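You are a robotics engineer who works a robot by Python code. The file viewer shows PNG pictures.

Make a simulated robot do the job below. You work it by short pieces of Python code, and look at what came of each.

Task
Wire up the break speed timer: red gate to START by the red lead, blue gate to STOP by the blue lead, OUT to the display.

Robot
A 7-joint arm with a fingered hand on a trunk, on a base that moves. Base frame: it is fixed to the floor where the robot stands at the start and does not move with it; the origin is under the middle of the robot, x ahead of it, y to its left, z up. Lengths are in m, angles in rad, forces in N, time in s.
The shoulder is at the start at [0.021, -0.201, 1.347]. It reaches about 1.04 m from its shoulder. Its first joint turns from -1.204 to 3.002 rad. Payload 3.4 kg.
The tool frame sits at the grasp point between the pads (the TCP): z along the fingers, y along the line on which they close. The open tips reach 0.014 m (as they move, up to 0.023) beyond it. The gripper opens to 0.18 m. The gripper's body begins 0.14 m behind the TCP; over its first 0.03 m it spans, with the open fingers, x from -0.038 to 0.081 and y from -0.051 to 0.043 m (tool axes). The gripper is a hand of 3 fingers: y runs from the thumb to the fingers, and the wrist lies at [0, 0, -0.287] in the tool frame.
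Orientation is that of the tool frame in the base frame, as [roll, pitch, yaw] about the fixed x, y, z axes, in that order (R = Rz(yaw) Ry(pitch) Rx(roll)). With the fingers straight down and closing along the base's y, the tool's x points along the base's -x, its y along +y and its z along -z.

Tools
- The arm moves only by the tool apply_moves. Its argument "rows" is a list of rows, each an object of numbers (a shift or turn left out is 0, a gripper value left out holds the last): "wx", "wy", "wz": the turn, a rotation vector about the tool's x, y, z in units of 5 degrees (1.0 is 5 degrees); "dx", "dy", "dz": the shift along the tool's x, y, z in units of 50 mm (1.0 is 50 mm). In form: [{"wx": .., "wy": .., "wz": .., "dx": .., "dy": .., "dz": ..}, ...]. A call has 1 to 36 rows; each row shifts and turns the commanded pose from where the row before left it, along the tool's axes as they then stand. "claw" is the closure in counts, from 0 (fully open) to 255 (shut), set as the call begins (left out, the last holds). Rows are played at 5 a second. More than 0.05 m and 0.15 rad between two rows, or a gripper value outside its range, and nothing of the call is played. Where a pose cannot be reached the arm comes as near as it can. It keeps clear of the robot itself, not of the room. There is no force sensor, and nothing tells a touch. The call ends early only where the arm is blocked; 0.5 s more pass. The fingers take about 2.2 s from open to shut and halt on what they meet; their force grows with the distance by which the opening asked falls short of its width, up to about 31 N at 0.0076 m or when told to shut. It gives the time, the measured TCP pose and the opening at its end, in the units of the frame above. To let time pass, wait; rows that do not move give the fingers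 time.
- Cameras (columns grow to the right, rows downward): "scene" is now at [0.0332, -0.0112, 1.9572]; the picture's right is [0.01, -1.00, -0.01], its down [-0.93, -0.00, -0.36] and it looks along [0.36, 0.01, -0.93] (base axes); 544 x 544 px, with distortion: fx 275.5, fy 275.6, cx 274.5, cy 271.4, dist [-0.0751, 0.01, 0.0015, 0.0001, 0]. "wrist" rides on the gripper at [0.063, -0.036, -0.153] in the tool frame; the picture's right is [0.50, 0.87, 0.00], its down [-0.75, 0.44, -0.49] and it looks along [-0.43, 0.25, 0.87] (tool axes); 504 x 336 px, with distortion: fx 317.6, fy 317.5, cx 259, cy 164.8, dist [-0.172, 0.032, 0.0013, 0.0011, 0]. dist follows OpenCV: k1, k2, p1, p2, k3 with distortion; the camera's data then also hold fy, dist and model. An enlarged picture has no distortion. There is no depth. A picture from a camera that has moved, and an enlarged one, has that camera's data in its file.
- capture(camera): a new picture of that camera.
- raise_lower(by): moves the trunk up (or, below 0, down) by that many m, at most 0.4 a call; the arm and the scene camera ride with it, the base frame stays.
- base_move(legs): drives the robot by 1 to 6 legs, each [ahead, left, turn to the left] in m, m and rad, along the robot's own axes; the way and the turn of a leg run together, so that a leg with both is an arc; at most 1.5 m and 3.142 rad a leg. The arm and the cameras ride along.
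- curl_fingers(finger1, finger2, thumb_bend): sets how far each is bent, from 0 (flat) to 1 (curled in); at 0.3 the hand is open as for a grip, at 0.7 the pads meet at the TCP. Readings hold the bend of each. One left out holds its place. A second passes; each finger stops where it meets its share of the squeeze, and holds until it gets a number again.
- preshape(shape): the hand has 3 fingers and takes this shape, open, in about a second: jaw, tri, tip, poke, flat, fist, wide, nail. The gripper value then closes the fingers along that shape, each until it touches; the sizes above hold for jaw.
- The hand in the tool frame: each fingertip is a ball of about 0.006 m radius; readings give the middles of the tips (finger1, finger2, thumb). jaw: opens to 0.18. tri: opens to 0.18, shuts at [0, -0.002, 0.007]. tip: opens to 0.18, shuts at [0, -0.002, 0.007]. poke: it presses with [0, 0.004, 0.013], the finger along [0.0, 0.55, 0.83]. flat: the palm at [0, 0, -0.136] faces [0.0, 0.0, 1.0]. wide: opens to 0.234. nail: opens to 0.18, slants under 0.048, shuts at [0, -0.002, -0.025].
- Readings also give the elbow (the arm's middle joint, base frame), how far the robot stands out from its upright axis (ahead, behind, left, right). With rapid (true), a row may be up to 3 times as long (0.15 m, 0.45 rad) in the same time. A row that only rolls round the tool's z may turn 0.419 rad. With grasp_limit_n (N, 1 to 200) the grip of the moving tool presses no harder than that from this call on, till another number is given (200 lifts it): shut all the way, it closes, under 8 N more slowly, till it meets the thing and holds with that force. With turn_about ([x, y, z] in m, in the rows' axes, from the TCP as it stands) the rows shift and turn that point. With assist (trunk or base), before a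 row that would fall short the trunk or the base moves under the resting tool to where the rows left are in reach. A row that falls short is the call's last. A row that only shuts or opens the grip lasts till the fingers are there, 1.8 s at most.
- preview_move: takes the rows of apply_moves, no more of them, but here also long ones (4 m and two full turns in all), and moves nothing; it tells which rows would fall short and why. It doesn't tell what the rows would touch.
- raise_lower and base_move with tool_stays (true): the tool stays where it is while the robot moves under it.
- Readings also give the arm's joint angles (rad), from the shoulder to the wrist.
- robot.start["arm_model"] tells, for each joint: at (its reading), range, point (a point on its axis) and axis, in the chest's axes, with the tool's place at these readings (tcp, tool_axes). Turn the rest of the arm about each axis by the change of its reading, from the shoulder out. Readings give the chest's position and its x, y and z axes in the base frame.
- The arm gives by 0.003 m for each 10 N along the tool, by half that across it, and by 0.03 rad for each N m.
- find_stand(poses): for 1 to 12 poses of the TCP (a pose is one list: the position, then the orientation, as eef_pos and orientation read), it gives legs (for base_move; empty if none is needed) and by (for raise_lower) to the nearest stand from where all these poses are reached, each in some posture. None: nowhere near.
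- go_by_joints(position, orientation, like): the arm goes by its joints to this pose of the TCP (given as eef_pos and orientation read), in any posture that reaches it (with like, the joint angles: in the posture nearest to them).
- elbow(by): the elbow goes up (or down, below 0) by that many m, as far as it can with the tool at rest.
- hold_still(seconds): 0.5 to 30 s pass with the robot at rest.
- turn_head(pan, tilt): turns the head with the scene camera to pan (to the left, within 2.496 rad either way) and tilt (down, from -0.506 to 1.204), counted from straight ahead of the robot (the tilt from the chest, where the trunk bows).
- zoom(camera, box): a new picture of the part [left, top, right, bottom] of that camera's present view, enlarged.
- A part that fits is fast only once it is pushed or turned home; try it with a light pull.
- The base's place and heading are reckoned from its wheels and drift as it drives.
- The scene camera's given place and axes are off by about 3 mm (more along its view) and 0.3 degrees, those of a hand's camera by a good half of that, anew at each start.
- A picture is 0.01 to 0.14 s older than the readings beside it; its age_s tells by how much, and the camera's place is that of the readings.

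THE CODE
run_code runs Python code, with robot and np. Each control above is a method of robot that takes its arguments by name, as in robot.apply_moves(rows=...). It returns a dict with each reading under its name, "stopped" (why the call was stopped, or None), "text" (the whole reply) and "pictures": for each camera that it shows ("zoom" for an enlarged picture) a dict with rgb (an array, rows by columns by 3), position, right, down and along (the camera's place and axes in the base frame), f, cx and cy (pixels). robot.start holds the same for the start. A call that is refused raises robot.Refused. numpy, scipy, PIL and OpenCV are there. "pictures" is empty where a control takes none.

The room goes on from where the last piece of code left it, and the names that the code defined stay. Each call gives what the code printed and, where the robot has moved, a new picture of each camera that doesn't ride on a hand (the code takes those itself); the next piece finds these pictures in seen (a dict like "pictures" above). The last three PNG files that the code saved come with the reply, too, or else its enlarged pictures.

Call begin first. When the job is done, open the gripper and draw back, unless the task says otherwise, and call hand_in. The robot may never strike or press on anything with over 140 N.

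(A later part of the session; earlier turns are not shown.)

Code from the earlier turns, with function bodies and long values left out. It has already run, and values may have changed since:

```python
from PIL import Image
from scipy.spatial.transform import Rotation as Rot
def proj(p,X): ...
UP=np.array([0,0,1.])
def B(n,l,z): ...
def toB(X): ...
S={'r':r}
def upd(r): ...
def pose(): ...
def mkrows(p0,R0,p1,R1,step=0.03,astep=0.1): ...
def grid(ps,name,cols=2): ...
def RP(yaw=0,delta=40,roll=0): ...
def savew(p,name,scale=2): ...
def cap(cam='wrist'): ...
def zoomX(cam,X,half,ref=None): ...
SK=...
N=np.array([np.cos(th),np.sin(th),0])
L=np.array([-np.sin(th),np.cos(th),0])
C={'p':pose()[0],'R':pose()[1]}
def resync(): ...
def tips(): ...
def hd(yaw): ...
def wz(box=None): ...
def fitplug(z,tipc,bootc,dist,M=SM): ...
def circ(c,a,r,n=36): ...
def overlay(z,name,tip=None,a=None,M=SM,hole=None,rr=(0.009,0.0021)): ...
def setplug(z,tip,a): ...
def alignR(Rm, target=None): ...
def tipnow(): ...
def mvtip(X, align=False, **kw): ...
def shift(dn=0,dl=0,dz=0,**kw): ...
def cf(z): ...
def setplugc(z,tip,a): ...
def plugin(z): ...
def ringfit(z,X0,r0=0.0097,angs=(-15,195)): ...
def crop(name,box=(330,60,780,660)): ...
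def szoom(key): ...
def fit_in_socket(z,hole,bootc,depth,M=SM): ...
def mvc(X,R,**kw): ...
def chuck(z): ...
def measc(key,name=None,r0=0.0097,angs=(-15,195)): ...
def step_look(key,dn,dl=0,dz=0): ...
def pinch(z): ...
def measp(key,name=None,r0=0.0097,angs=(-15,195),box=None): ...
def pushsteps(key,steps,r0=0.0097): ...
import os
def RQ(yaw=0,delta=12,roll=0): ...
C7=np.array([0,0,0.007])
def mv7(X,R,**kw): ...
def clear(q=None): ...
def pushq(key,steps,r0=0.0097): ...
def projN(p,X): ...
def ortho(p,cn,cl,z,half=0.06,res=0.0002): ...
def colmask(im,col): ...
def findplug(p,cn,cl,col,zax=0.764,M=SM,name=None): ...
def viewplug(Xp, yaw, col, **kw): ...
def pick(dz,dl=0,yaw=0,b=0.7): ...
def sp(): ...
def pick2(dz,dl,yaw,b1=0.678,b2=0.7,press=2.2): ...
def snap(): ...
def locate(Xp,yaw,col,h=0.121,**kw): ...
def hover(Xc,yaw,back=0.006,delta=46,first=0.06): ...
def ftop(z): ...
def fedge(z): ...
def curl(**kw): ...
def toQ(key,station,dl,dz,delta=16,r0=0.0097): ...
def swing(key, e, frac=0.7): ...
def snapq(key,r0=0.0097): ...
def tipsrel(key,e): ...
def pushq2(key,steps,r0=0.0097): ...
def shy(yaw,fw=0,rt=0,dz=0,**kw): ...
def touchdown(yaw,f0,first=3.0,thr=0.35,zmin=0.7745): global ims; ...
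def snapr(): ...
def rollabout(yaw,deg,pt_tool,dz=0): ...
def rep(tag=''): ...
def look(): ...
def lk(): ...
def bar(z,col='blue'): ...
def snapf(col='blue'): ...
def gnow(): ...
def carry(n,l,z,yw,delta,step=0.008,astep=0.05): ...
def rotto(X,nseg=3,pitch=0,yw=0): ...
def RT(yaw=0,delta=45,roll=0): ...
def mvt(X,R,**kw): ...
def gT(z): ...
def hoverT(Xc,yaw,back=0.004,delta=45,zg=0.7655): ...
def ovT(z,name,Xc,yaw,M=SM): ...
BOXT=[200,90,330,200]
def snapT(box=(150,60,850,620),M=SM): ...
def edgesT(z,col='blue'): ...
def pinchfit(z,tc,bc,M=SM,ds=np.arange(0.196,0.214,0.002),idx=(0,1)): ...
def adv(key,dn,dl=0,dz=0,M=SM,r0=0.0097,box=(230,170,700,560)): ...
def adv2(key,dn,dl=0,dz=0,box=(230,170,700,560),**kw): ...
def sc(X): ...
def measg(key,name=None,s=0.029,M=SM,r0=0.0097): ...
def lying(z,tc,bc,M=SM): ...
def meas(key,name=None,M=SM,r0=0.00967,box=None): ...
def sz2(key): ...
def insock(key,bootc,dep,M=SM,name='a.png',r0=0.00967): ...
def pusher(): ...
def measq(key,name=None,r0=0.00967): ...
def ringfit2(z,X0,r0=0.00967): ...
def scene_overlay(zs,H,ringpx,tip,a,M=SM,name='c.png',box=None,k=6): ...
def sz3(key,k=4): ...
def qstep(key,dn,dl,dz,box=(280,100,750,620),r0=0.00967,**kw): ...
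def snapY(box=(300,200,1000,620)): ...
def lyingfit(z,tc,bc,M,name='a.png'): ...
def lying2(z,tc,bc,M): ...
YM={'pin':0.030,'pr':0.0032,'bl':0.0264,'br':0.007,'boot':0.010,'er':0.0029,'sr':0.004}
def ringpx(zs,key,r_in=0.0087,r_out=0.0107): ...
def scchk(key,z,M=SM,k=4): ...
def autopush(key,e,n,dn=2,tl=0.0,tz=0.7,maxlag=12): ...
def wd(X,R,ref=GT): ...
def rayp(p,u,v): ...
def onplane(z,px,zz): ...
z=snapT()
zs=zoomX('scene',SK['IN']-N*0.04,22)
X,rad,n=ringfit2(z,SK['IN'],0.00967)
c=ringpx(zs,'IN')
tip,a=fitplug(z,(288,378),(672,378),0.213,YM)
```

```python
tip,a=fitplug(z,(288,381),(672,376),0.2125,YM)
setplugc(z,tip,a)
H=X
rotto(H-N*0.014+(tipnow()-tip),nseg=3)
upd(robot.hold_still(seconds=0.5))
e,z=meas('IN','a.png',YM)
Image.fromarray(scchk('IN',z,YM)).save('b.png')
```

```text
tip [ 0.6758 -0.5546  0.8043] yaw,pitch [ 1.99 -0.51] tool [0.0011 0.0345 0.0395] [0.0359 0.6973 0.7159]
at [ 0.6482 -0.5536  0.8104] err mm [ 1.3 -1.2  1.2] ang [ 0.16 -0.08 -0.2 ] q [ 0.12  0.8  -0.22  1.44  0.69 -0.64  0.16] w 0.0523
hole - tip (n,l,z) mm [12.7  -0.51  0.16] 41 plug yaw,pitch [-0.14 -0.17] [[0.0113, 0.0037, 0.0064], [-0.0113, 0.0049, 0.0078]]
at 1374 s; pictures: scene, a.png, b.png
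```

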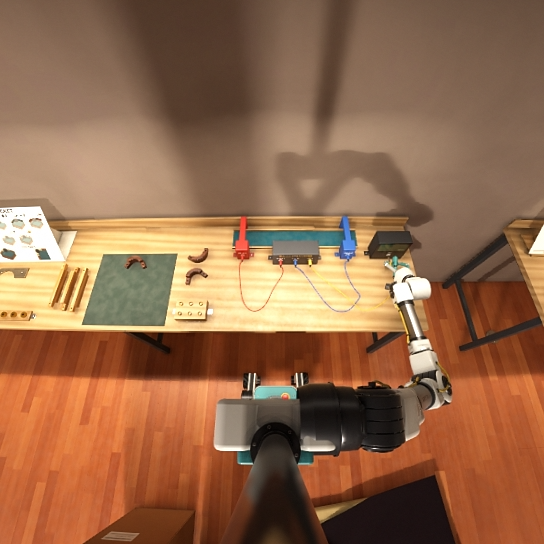

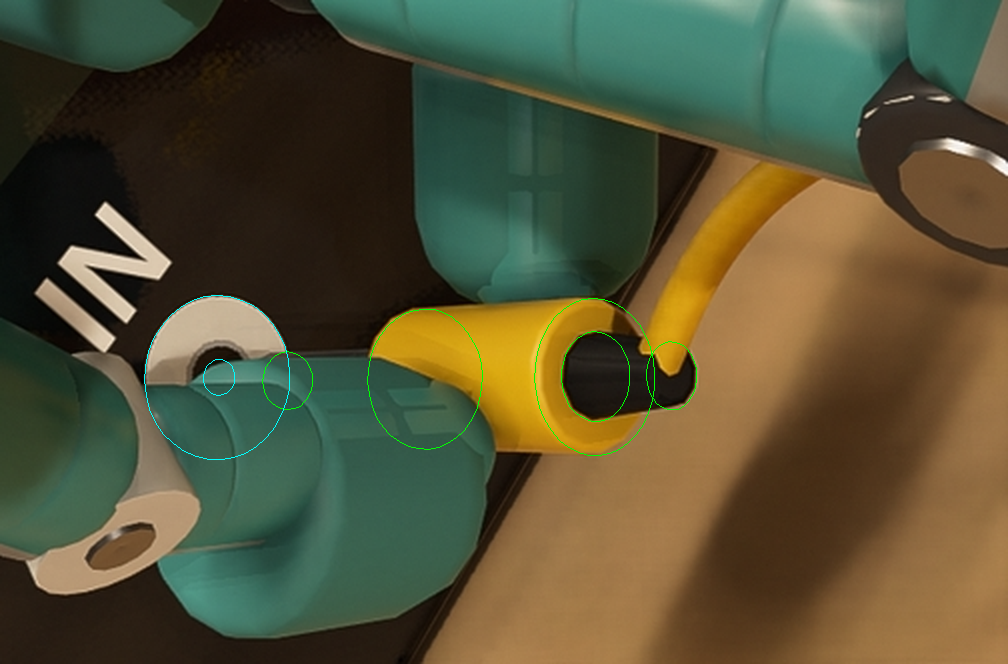

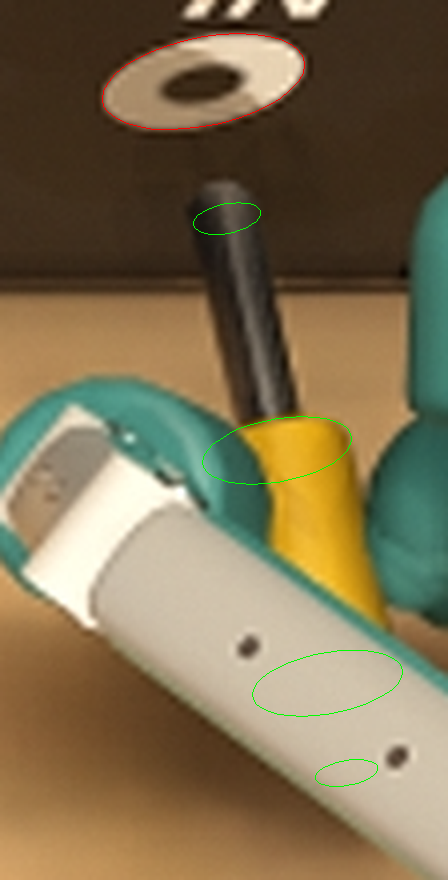

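```python
ims=[]; bt=(100,200,750,540)
e=adv('IN',5,-0.8,0.1,M=YM,box=bt)
e=adv('IN',4.5,0,0,M=YM,box=bt)
e,z=meas('IN','a.png',YM)
Image.fromarray(scchk('IN',z,YM)).save('b.png')
```

```text
hole - tip (n,l,z) mm [8.17 0.2  0.99] 41 plug yaw,pitch [-0.1  -0.23] [[0.0113, 0.0037, 0.0064], [-0.0113, 0.0049, 0.0078]]
    lag [-0.2  0.1 -0.5]
hole - tip (n,l,z) mm [2.97 0.47 0.26] 39 plug yaw,pitch [-0.17 -0.14] [[0.0113, 0.0037, 0.0064], [-0.0113, 0.0049, 0.0078]]
    lag [ 0.3 -0.6  0.9]
hole - tip (n,l,z) mm [2.97 0.44 0.3 ] 39 plug yaw,pitch [-0.17 -0.14] [[0.0113, 0.0037, 0.0064], [-0.0113, 0.0049, 0.0078]]
at 1375 s; pictures: scene, a.png, b.png
```

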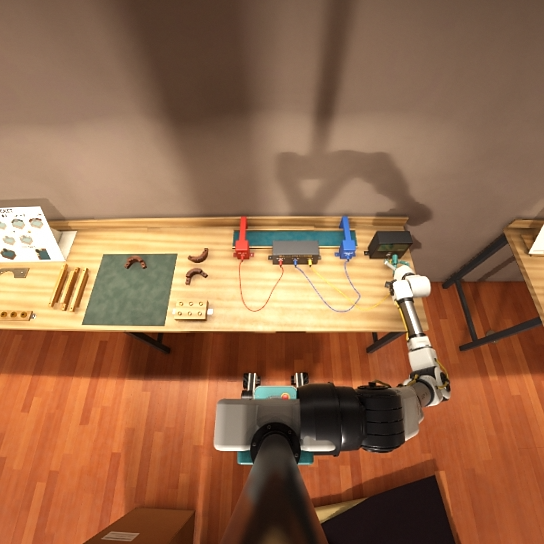

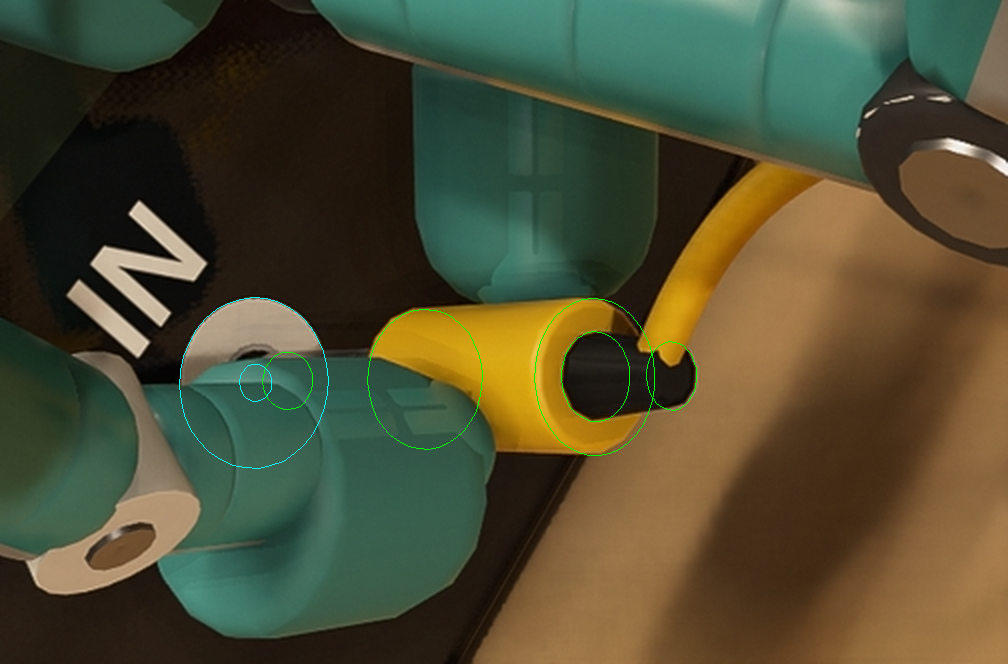

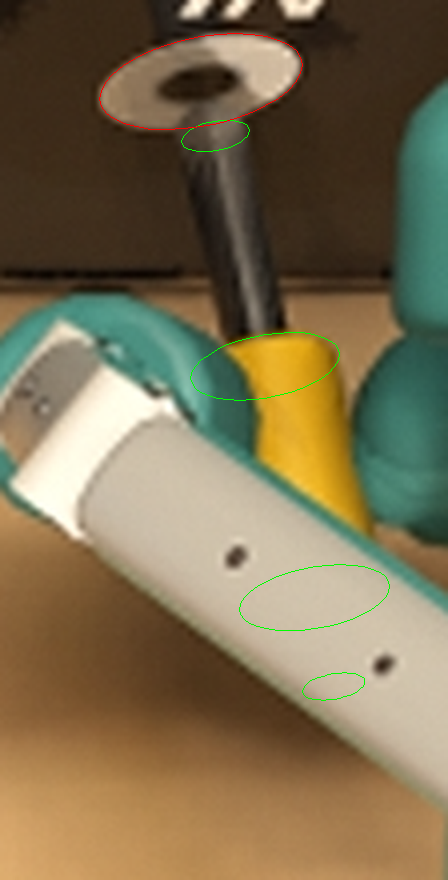

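```python
ims=[]; ims2=[]
for i in range(4):
    e=adv('IN',2,np.clip(0.5*(e[1]-0.4),-.3,.3),np.clip(0.5*(e[2]-0.1),-.3,.3),M=YM,box=bt); ims2.append(sz3('IN'))
grid(ims,'a.png',2); grid(ims2,'b.png',4)
```

```text
hole - tip (n,l,z) mm [1.39 0.58 0.34] 38 plug yaw,pitch [-0.28 -0.28] [[0.0113, 0.0037, 0.0064], [-0.0113, 0.0049, 0.0078]]
    lag [ 0.3 -1.  -0.2]
hole - tip (n,l,z) mm [-0.16 -0.84  0.01] 39 plug yaw,pitch [-0.24 -0.17] [[0.0113, 0.0037, 0.0064], [-0.0113, 0.0049, 0.0078]]
    lag [ 0.2 -0.   0.3]
hole - tip (n,l,z) mm [-3.83  0.59  0.52] 36 plug yaw,pitch [-0.14 -0.13] [[0.0113, 0.0037, 0.0064], [-0.0113, 0.0049, 0.0078]]
    lag [ 0.5 -0.3  1.1]
hole - tip (n,l,z) mm [-4.51  0.92 -0.11] 33 plug yaw,pitch [-0.1  -0.19] [[0.0113, 0.0037, 0.0064], [-0.0113, 0.0049, 0.0078]]
    lag [ 0.7 -1.1  0.4]
at 1377 s; pictures: scene, a.png, b.png
```

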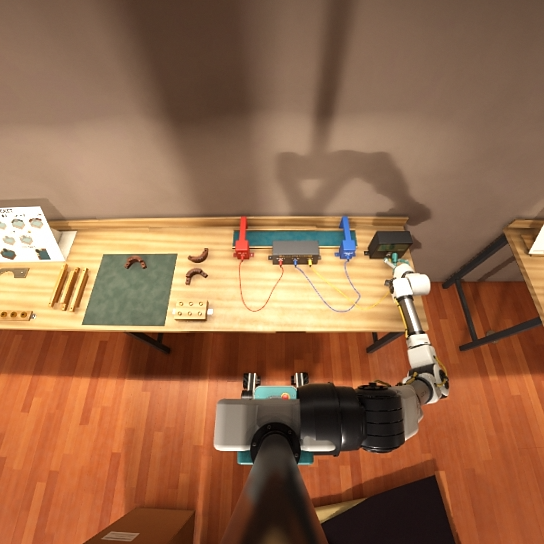

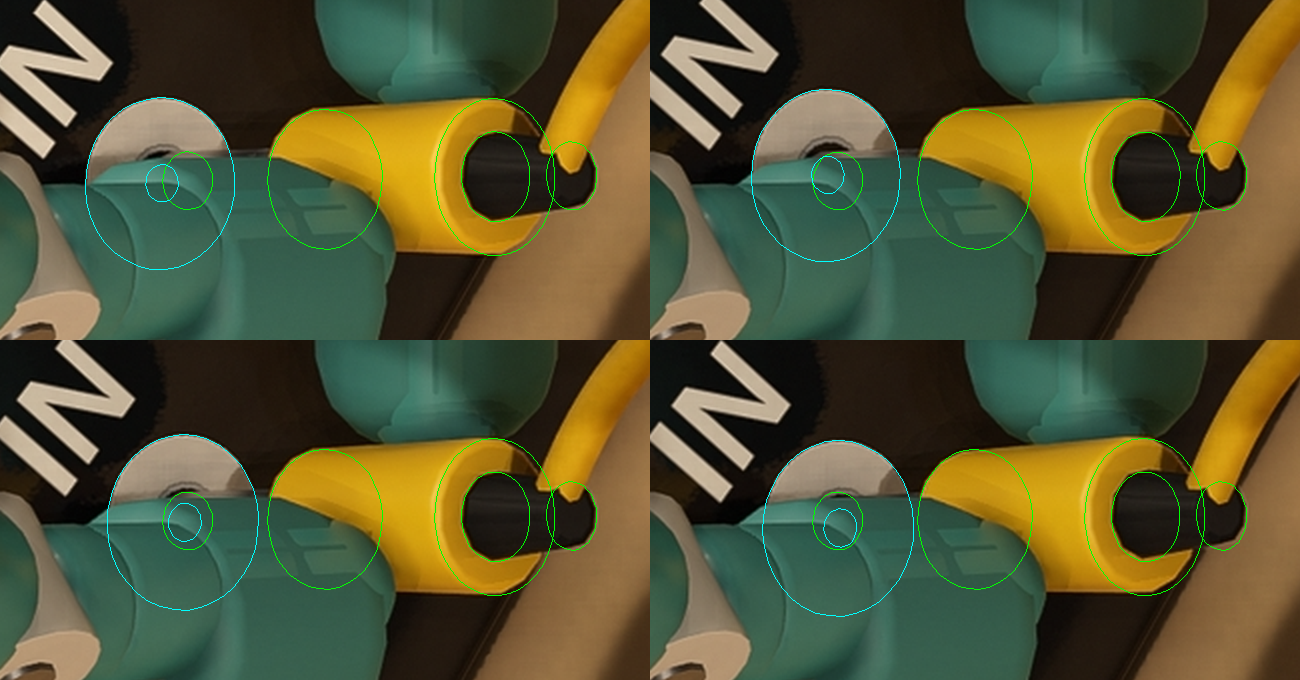

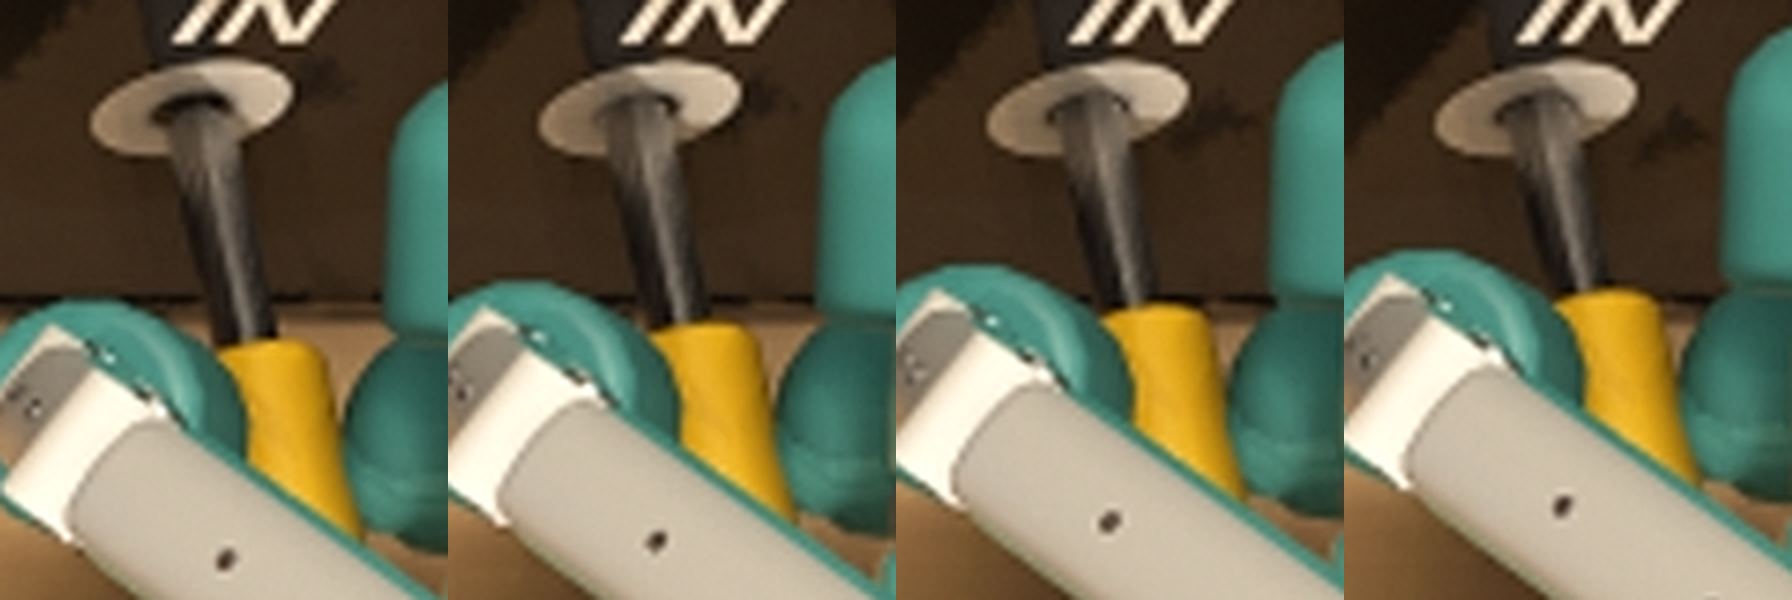

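```python
ims=[]; ims2=[]
for i in range(4):
    e=adv('IN',2,np.clip(0.5*(e[1]-0.3),-.3,.3),np.clip(0.5*(e[2]-0.1),-.3,.3),M=YM,box=bt); ims2.append(sz3('IN'))
    t=S['r']['fingertips']
    if abs(t[0][1]-0.0037)>0.0012 or abs(t[1][1]-0.0049)>0.0012: print('fingers yield'); break
grid(ims,'a.png',2); grid(ims2,'b.png',4)
```

```text
hole - tip (n,l,z) mm [-6.47  0.05 -0.06] 35 plug yaw,pitch [-0.1  -0.23] [[0.0113, 0.0037, 0.0064], [-0.0113, 0.0049, 0.0078]]
    lag [-1.1 -1.  -0.9]
hole - tip (n,l,z) mm [-8.61  0.36  0.63] 33 plug yaw,pitch [-0.2  -0.28] [[0.0113, 0.0037, 0.0064], [-0.0113, 0.0049, 0.0078]]
    lag [-0.8  1.4  0.2]
hole - tip (n,l,z) mm [-10.18  -0.13   0.58] 33 plug yaw,pitch [-0.11 -0.16] [[0.0113, 0.0037, 0.0064], [-0.0113, 0.0049, 0.0078]]
    lag [-0.8  1.3  0.7]
hole - tip (n,l,z) mm [-10.86  -0.34  -0.13] 33 plug yaw,pitch [-0.15 -0.17] [[0.0113, 0.0035, 0.0068], [-0.0113, 0.0037, 0.0069]]
    lag [-1.8  0.   0.7]
at 1380 s; pictures: scene, a.png, b.png
```

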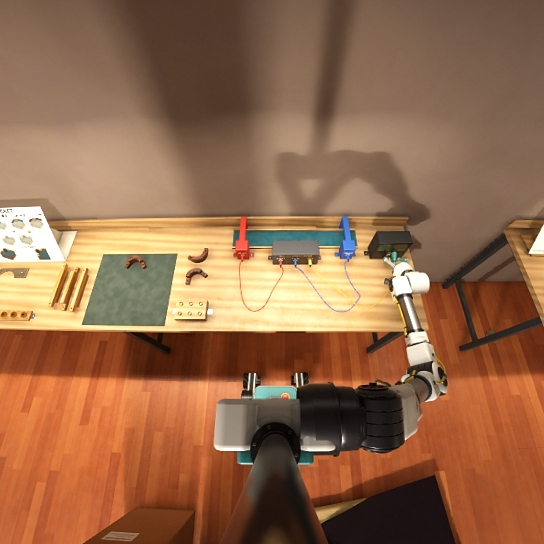

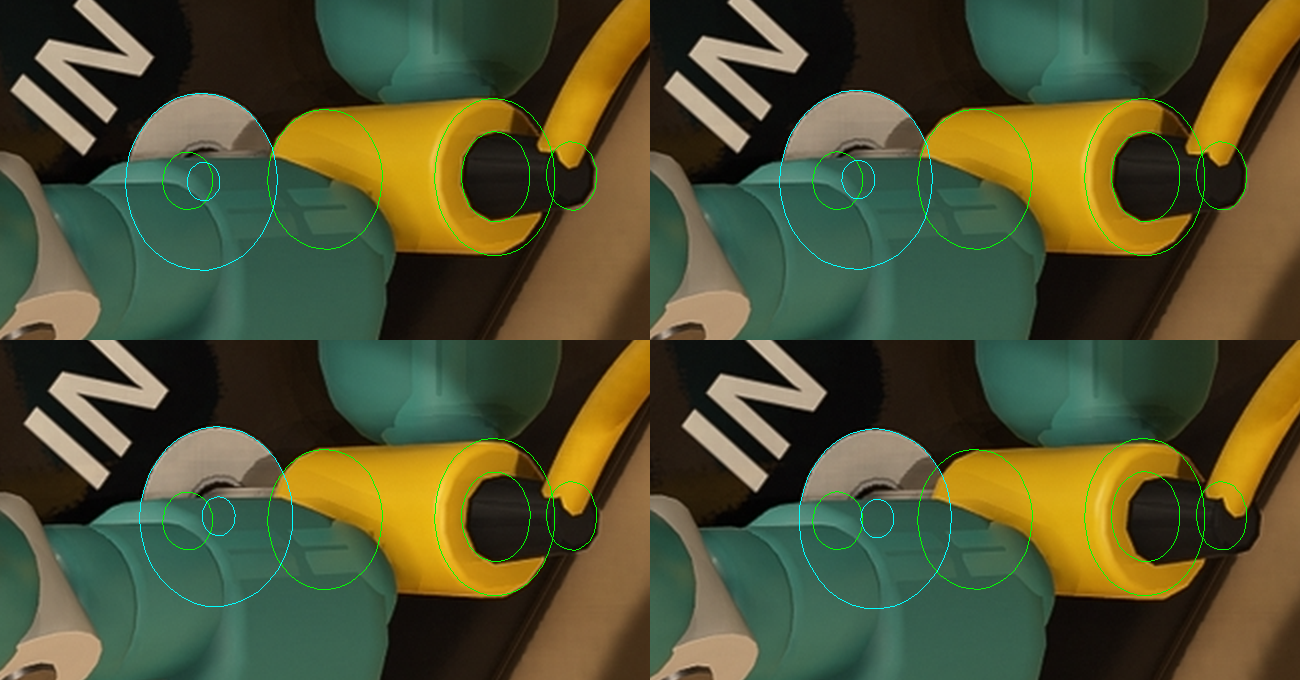

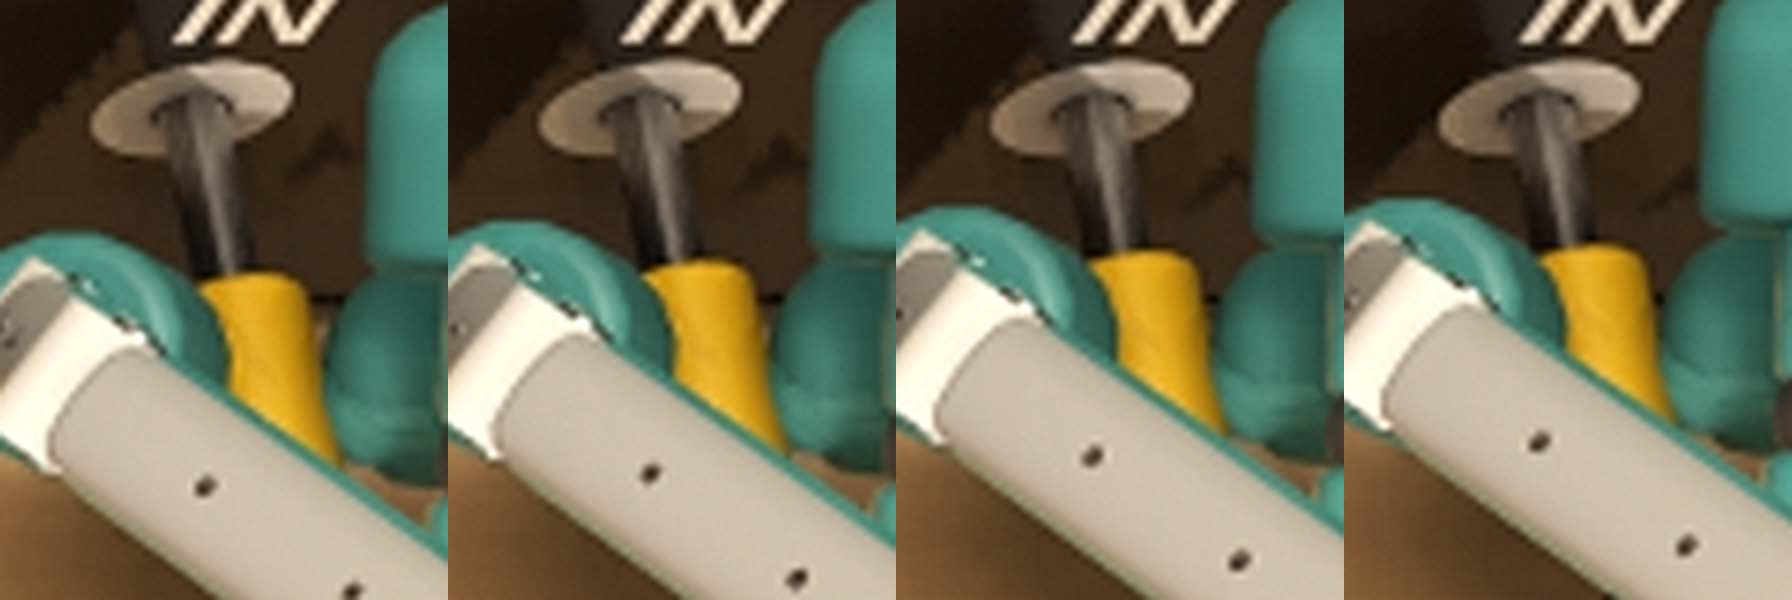

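```python
ims=[]; ims2=[]
for i in range(2):
    e=adv('IN',1.3,0,0,M=YM,box=bt); ims2.append(sz3('IN'))
grid(ims,'a.png',2); grid(ims2,'b.png',4)
```

```text
hole - tip (n,l,z) mm [-12.7    0.01  -0.33] 31 plug yaw,pitch [-0.07 -0.2 ] [[0.0113, 0.0035, 0.0068], [-0.0113, 0.0037, 0.0069]]
    lag [-1.3 -0.2 -0.8]
hole - tip (n,l,z) mm [-14.27   0.64  -0.51] 31 plug yaw,pitch [-0.23 -0.19] [[0.0098, 0.0015, 0.0074], [-0.0113, 0.0037, 0.0069]]
    lag [-2.1 -0.2  0.5]
at 1381 s; pictures: scene, a.png, b.png
```

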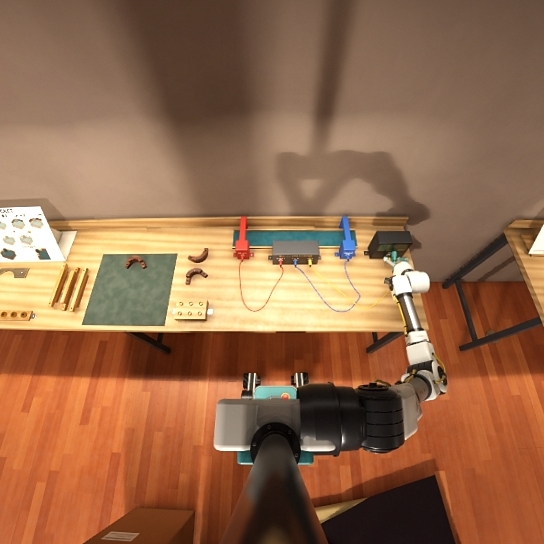

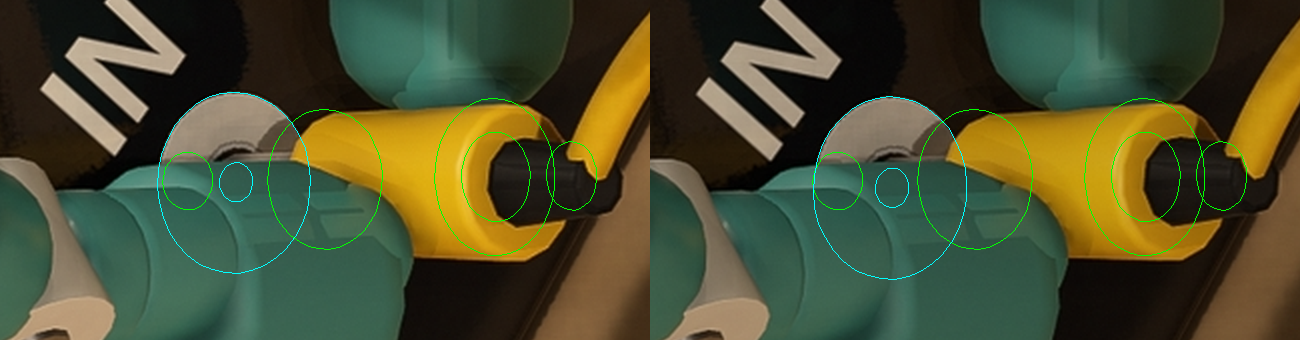

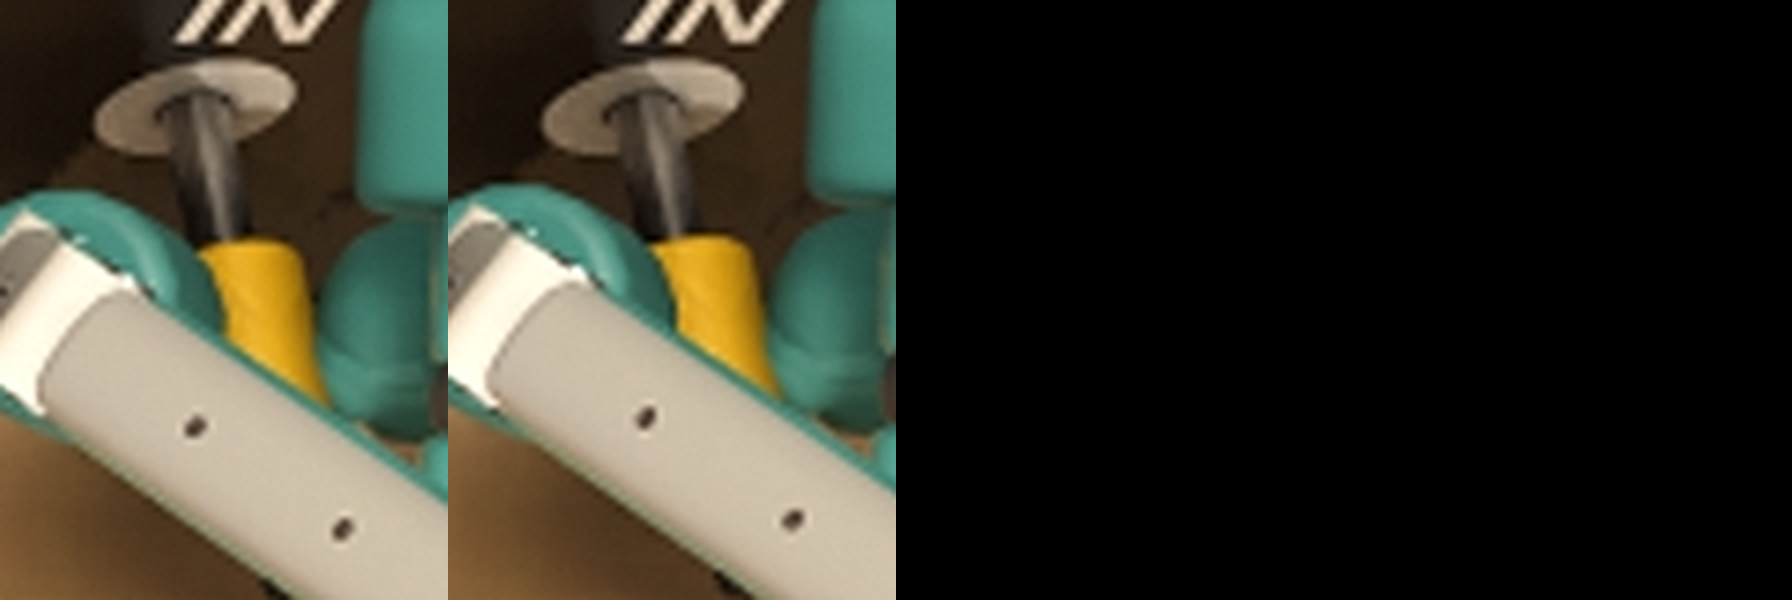

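```python
ims=[]; ims2=[]
e=adv('IN',-3,0,0,M=YM,box=bt); ims2.append(sz3('IN'))
curl(finger1=0.66,finger2=0.66); rep()
e=adv('IN',0,0,0,M=YM,box=bt) if False else None
e,z=meas('IN','t.png',YM); ims.append(crop('t.png',bt)); os.remove('t.png'); ims2.append(sz3('IN'))
curl(finger1=0.636,finger2=0.636); rep()
e,z=meas('IN','t.png',YM); ims.append(crop('t.png',bt)); os.remove('t.png'); ims2.append(sz3('IN'))
grid(ims,'a.png',2); grid(ims2,'b.png',3)
```

```text
hole - tip (n,l,z) mm [-13.73   0.25  -0.89] 31 plug yaw,pitch [-0.23 -0.16] [[0.0098, 0.0015, 0.0074], [-0.0113, 0.0037, 0.0069]]
    lag [ 0.4 -0.1  0.7]
 fingers [0.66, 0.66, 1.0] [[0.0137, 0.0073, 0.0067], [-0.0144, 0.0077, 0.007], [0.0, 0.0533, -0.038]] sp 65.6 w 0.0511
hole - tip (n,l,z) mm [-13.71   0.65  -0.83] 33 plug yaw,pitch [-0.25 -0.15] [[0.0137, 0.0073, 0.0067], [-0.0144, 0.0077, 0.007]]
 fingers [0.63, 0.63, 1.0] [[0.0193, 0.0108, 0.0071], [-0.0192, 0.0105, 0.0069], [0.0, 0.0533, -0.038]] sp 64.9 w 0.0497
hole - tip (n,l,z) mm [-13.7    0.67  -0.55] 42 plug yaw,pitch [-0.09 -0.19] [[0.0193, 0.0108, 0.0071], [-0.0192, 0.0105, 0.0069]]
at 1383 s; pictures: scene, a.png, b.png
```

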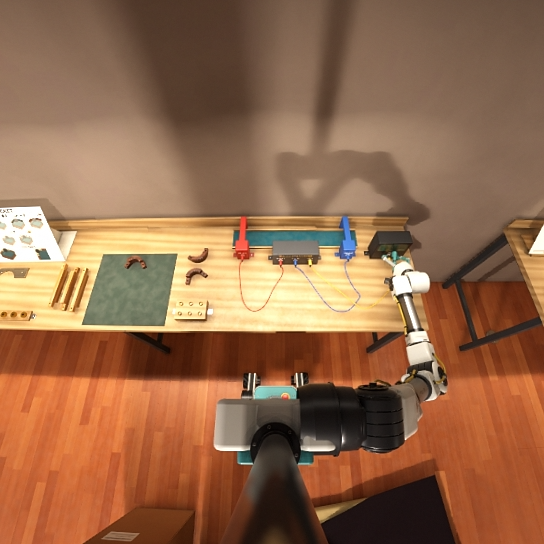

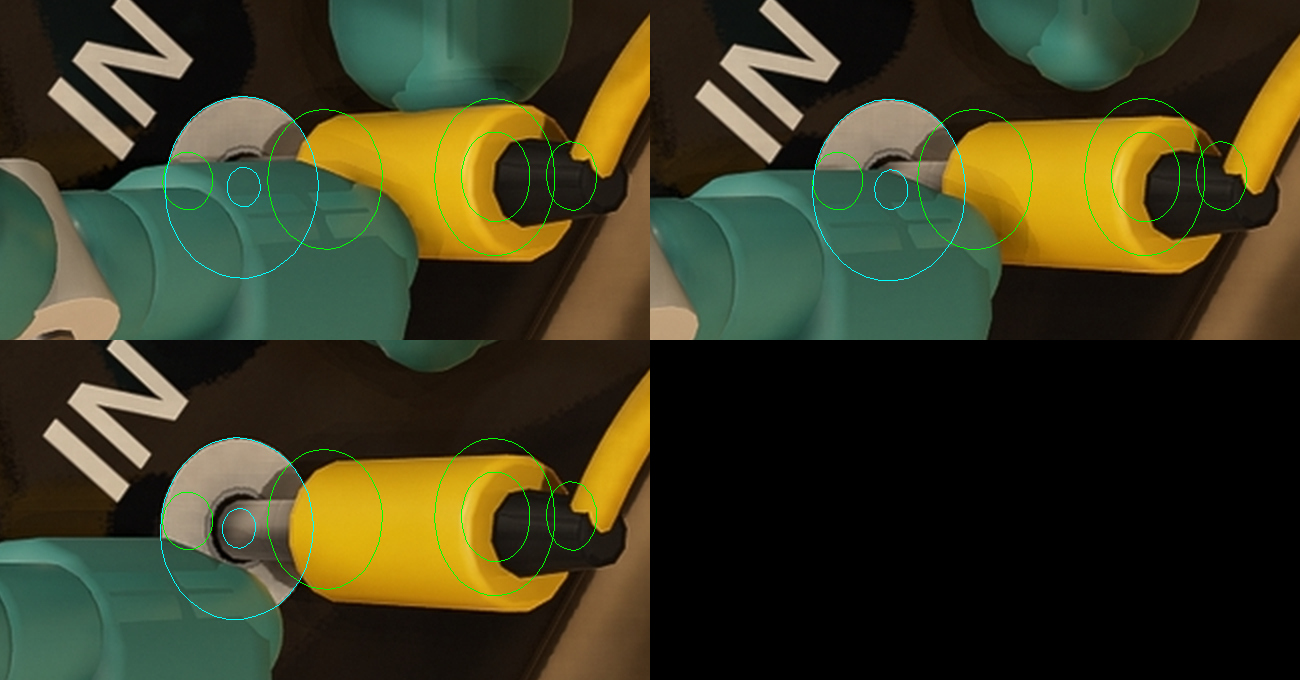

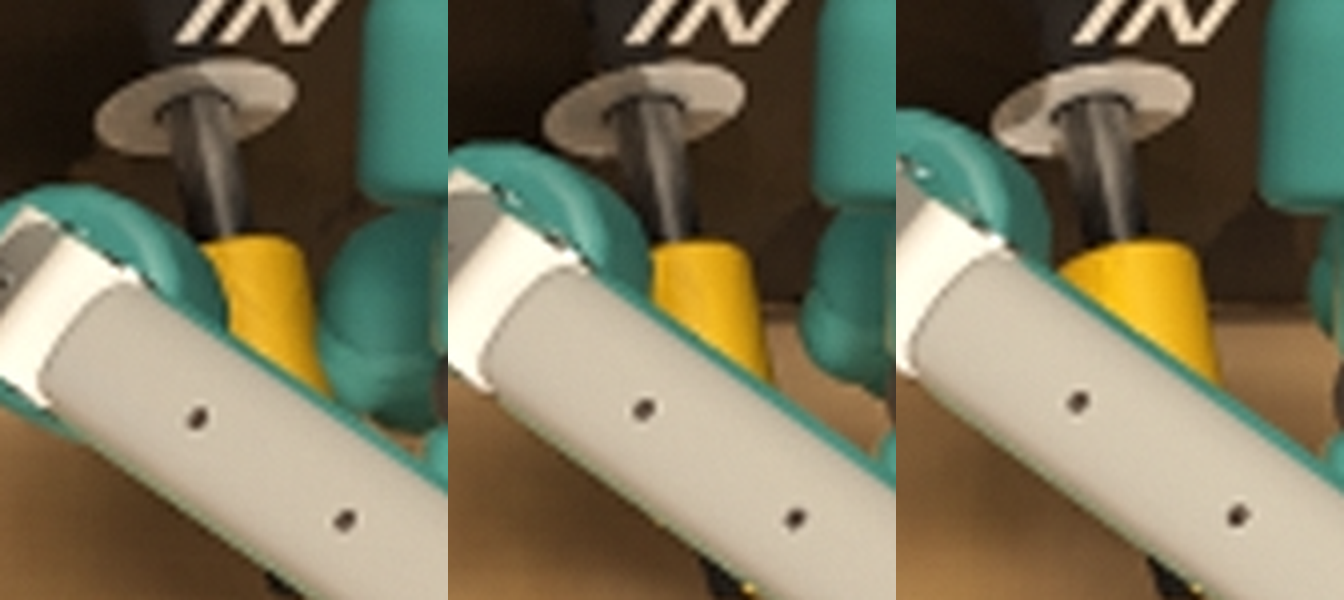

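```python
ims=[]; ims2=[]
for d in ((-5,0,14),(-12,0,25),(-45,0,35)):
    shift(*d,step=0.006); ims2.append(sz3('IN'))
z=wz(BOXT); savew(z,'a.png'); grid(ims2,'b.png',3)
print(clear())
```

```text
at [ 0.6674 -0.5533  0.8248] err mm [0.3 0.  0.8] ang [ 0.15 -0.25 -0.26] q [ 0.19  0.8  -0.25  1.41  0.7  -0.68  0.15] w 0.0497
at [ 0.6558 -0.5535  0.8493] err mm [ 0.8 -0.2  0.3] ang [ 0.15 -0.25 -0.26] q [ 0.14  0.84 -0.21  1.5   0.7  -0.72  0.2 ] w 0.0497
at [ 0.6101 -0.5549  0.8847] err mm [ 0.  -1.5  0.7] ang [ 0.15 -0.25 -0.26] q [-0.06  0.92 -0.08  1.71  0.7  -0.76  0.29] w 0.0497
{'block': array([ 0.392, -0.477,  1.075]), 'ax6': array([ 0.16, -0.97,  0.21]), 'wrist': array([ 0.402, -0.541,  1.089]), 'fore': array([ 0.153, -0.514,  1.085]), 'elbow': array([ 0.038, -0.507,  1.109])}
at 1388 s; pictures: scene, a.png, b.png
```

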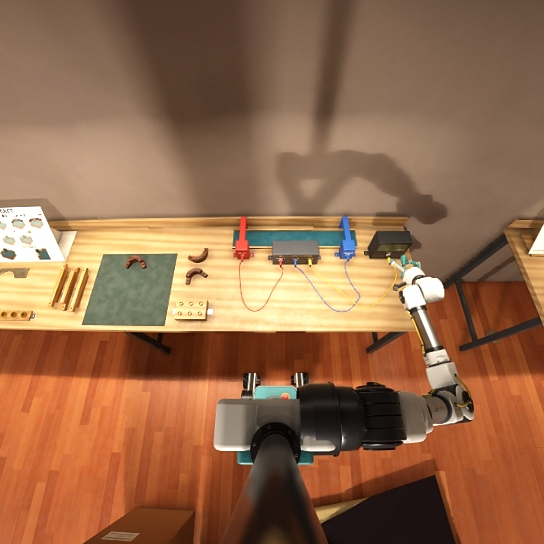

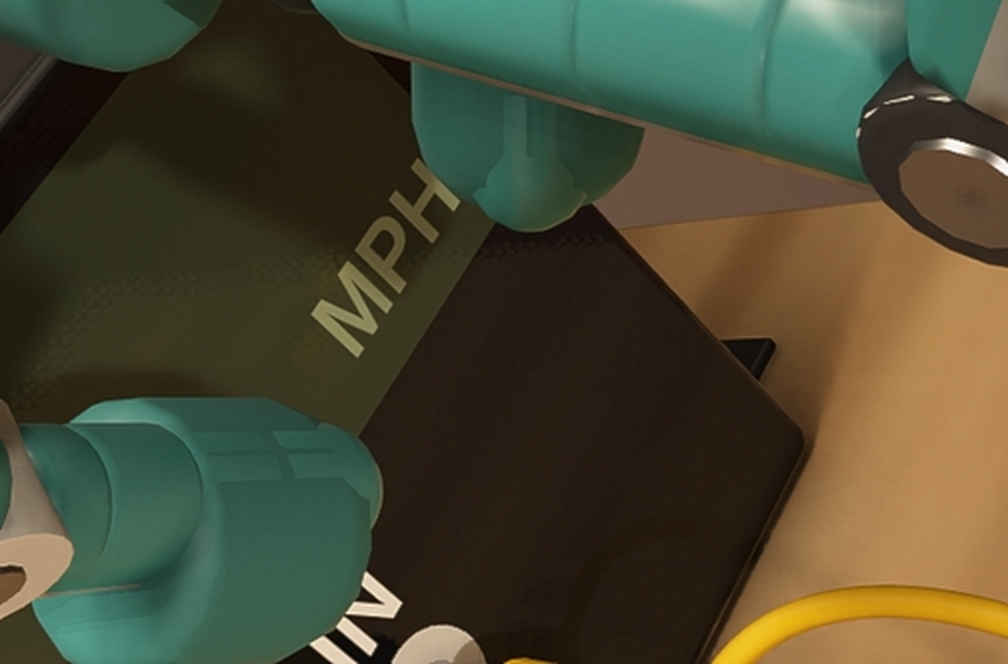

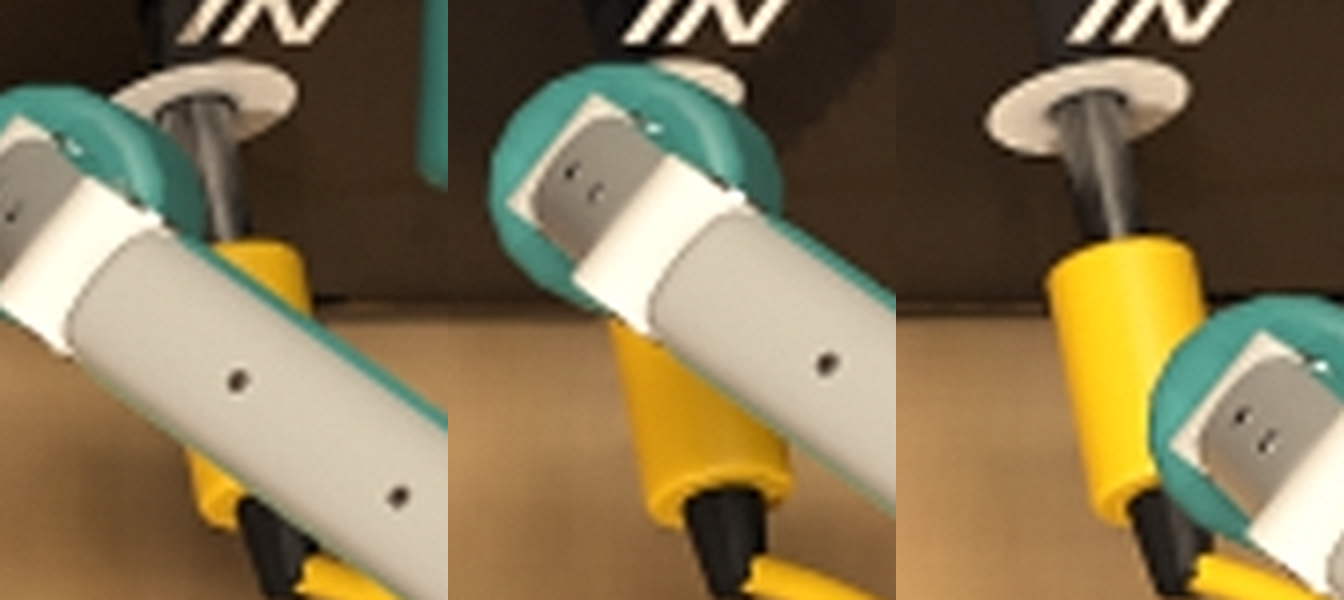

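```python
shift(-15,0,10,step=0.008)
curl(finger1=0.52,finger2=0.52); curl(thumb_bend=0.60); curl(finger1=0.636,finger2=0.636,thumb_bend=0.636); rep()
Rz_=lambda d:Rot.from_euler('z',d,degrees=True).as_matrix()
print(S['r']['joint angles'])
p0,R0=C['p'],C['R']
R1=RP(0,40)@Rz_(-30); p1=SK['IN']+B(-0.11,0,0.09)-R1@C7
print(np.degrees(Rot.from_matrix(R0.T@R1).as_rotvec()), np.degrees(Rot.from_matrix(R1.T@RQ(0,30)).as_rotvec()))
print(robot.preview_move(rows=mkrows(p0,R0,p1,R1,0.04,0.14)[:36])['text'])
```

```text
at [ 0.5942 -0.5538  0.8952] err mm [-0.8 -0.4  1.2] ang [ 0.15 -0.25 -0.26] q [-0.13  0.95 -0.02  1.77  0.7  -0.76  0.31] w 0.0497
 fingers [0.63, 0.63, 0.63] [[0.0196, 0.0104, 0.0079], [-0.0183, 0.0112, 0.0078], [-0.0001, -0.0216, 0.0076]] sp 37.6 w 0.0238
[-0.131, 0.946, -0.021, 1.77, 0.705, -0.763, 0.311]
[ -4.6923  -2.3795 -91.2892] [  7.8522  -7.8522 -89.7509]
every row is in reach
fingertips at the last pose, as now bent (base frame): [[0.785, -0.166, 0.88], [0.807, -0.153, 0.91], [0.813, -0.188, 0.896]]
at 1393 s; pictures: scene
```

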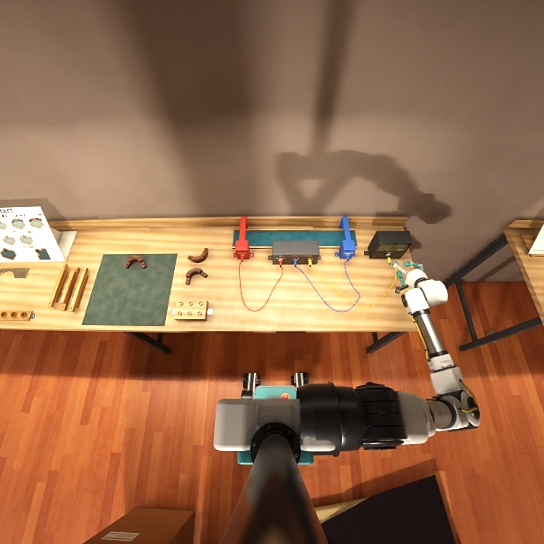

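```python
upd(robot.elbow(by=0.08)); resync(); print(S['r']['joint angles'],clear())
mv7(SK['IN']+B(-0.11,0,0.09),R1,step=0.02); print(clear())
mv7(SK['IN']+B(-0.10,0,0.085),RQ(0,32),step=0.02); print(clear())
Image.fromarray(sz3('IN')).save('b.png')
```

```text
[-0.108, 1.211, -0.314, 1.756, 0.618, -0.529, 0.679] {'block': array([ 0.36 , -0.489,  1.07 ]), 'ax6': array([ 0.41, -0.79,  0.45]), 'wrist': array([ 0.387, -0.541,  1.1  ]), 'fore': array([ 0.142, -0.556,  1.148]), 'elbow': array([ 0.035, -0.559,  1.198])}
at [ 0.5959 -0.5551  0.8993] err mm [-0.9 -0.1 -0.6] ang [ 0.06 -0.02  0.19] q [ 0.08  1.38 -0.73  1.66  0.14 -0.22 -0.29] w 0.0238
{'block': array([ 0.335, -0.531,  1.04 ]), 'ax6': array([ 0.62, -0.27,  0.74]), 'wrist': array([ 0.375, -0.55 ,  1.089]), 'fore': array([ 0.144, -0.582,  1.18 ]), 'elbow': array([ 0.052, -0.575,  1.254])}
at [ 0.6055 -0.5562  0.8936] err mm [-0.8 -1.1 -0.5] ang [-0.23  0.21  0.19] q [-0.09  1.24 -0.46  1.44 -0.84 -0.03 -1.03] w 0.0238
{'block': array([ 0.331, -0.583,  1.003]), 'ax6': array([0.45, 0.52, 0.72]), 'wrist': array([ 0.361, -0.549,  1.051]), 'fore': array([ 0.128, -0.589,  1.134]), 'elbow': array([ 0.037, -0.56 ,  1.204])}
at 1403 s; pictures: scene, b.png
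```

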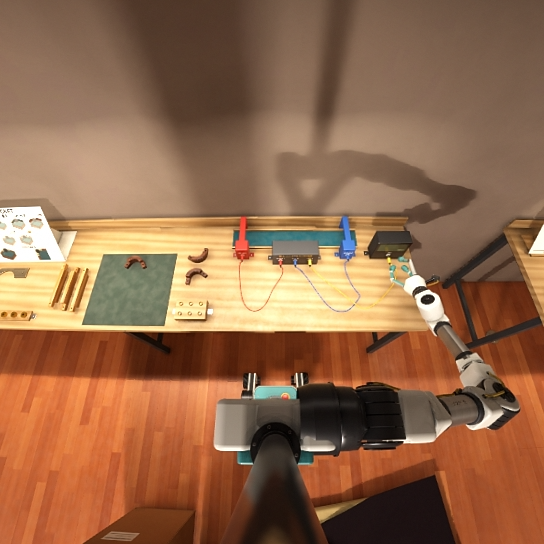

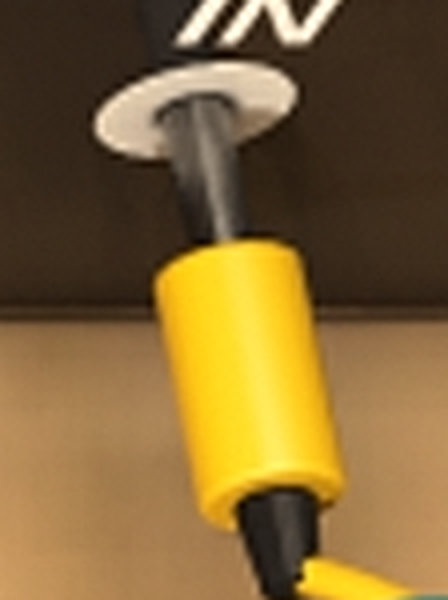

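```python
print([j['range'] for j in robot.start['arm_model']['joints']] if 'joints' in robot.start['arm_model'] else robot.start['arm_model'])
mv7(SK['IN']+B(-0.095,0,0.08),RQ(0,24),step=0.012,astep=0.04); print(clear())
mv7(SK['IN']+B(-0.085,0,0.075),RQ(0,17),step=0.012,astep=0.04); print(clear())
```

```text
{'at': [1.2233, 1.42855, -0.9999, 2.12983, 1.64323, -1.78826, -0.87703], 'range': [[-1.15192, 2.96706], [-0.40143, 2.56563], [-2.56563, 2.56563], [0.03491, 2.51327], [-2.86234, 2.86234], [-2.00713, 2.00713], [-3.00197, 3.00197]], 'point': [[0.0176, -0.1181, 0.0013], [0.0176, -0.193, 0.0017], [0.033, -0.3073, -0.0031], [0.0999, -0.5702, -0.0073], [0.2051, -0.5238, 0.0197], [0.4285, -0.4232, 0.0721], [0.4289, -0.4239, 0.0171]], 'axis': [[0.0, -1.0, 0.0059], [-0.3389, -0.0055, -0.9408], [0.1333, -0.9902, -0.0422], [-0.2182, -0.0708, 0.9733], [0.7489, 0.6273, 0.2135], [0.6399, -0.7684, 0.0131], [0.0067, -0.0115, -0.9999]], 'slides': [False, False, False, False, False, False, False], 'tcp': [0.4304, -0.4265, -0.215], 'tool_axes': [[-1.0, -0.0006, -0.0067], [-0.0005, 0.9999, -0.0115], [0.0067, -0.0115, -0.9999]]}
at [ 0.6094 -0.5543  0.8886] err mm [-1.5  0.8  0.4] ang [-0.4  -0.04  0.42] q [-0.2   0.89 -0.07  1.36 -0.94  0.13 -1.33] w 0.0238
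{'block': array([ 0.321, -0.566,  0.951]), 'ax6': array([0.39, 0.26, 0.88]), 'wrist': array([ 0.347, -0.549,  1.009]), 'fore': array([ 0.099, -0.537,  1.04 ]), 'elbow': array([ 0.005, -0.499,  1.1  ])}
at [ 0.6202 -0.5544  0.8817] err mm [-0.4  0.7 -0.7] ang [-0.23  0.03  0.14] q [-0.12  0.63  0.13  1.26 -0.94  0.28 -1.63] w 0.0238
{'block': array([ 0.325, -0.547,  0.908]), 'ax6': array([ 0.29, -0.05,  0.96]), 'wrist': array([ 0.344, -0.55 ,  0.971]), 'fore': array([ 0.104, -0.479,  0.978]), 'elbow': array([ 0.012, -0.43 ,  1.035])}
at 1406 s; pictures: scene
```

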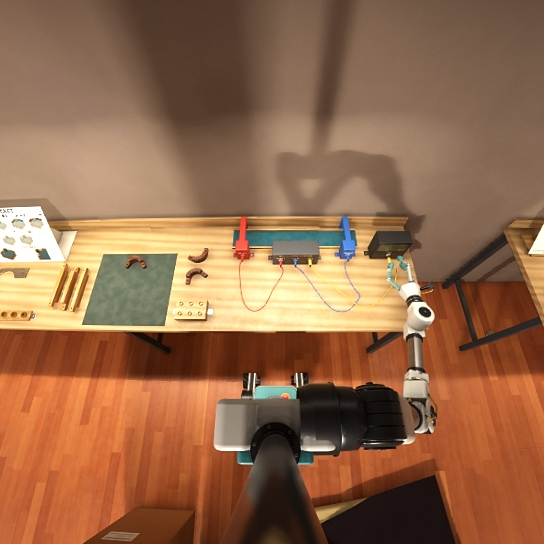

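```python
mv7(SK['IN']+B(-0.060,0,0.050),RQ(0,17),step=0.012,astep=0.04); print(clear())
e,z=measq('IN','a.png'); print(tipsrel('IN',e))
zs=zoomX('scene',SK['IN']-N*0.06,36); Image.fromarray(zs['rgb']).resize((1088,1088),Image.LANCZOS).save('b.png')
z=cap('wrist'); savew(z,'c.png')
```

```text
at [ 0.6438 -0.5546  0.8558] err mm [-1.7  0.5 -1.6] ang [-0.23  0.03  0.14] q [-0.01  0.56  0.13  1.12 -0.93  0.34 -1.73] w 0.0238
{'block': array([ 0.349, -0.54 ,  0.883]), 'ax6': array([ 0.29, -0.15,  0.95]), 'wrist': array([ 0.368, -0.55 ,  0.946]), 'fore': array([ 0.134, -0.461,  0.961]), 'elbow': array([ 0.048, -0.409,  1.022])}
hole - chuck mm [ 62.04   1.01 -50.79] 33 | by reading [ 61.7  -0.5 -48.4]
[[-64.2 -20.7  40.7]
 [-64.6  17.2  39.8]
 [-55.1  -0.8  71.3]]
at 1407 s; pictures: scene, a.png, b.png, c.png
```

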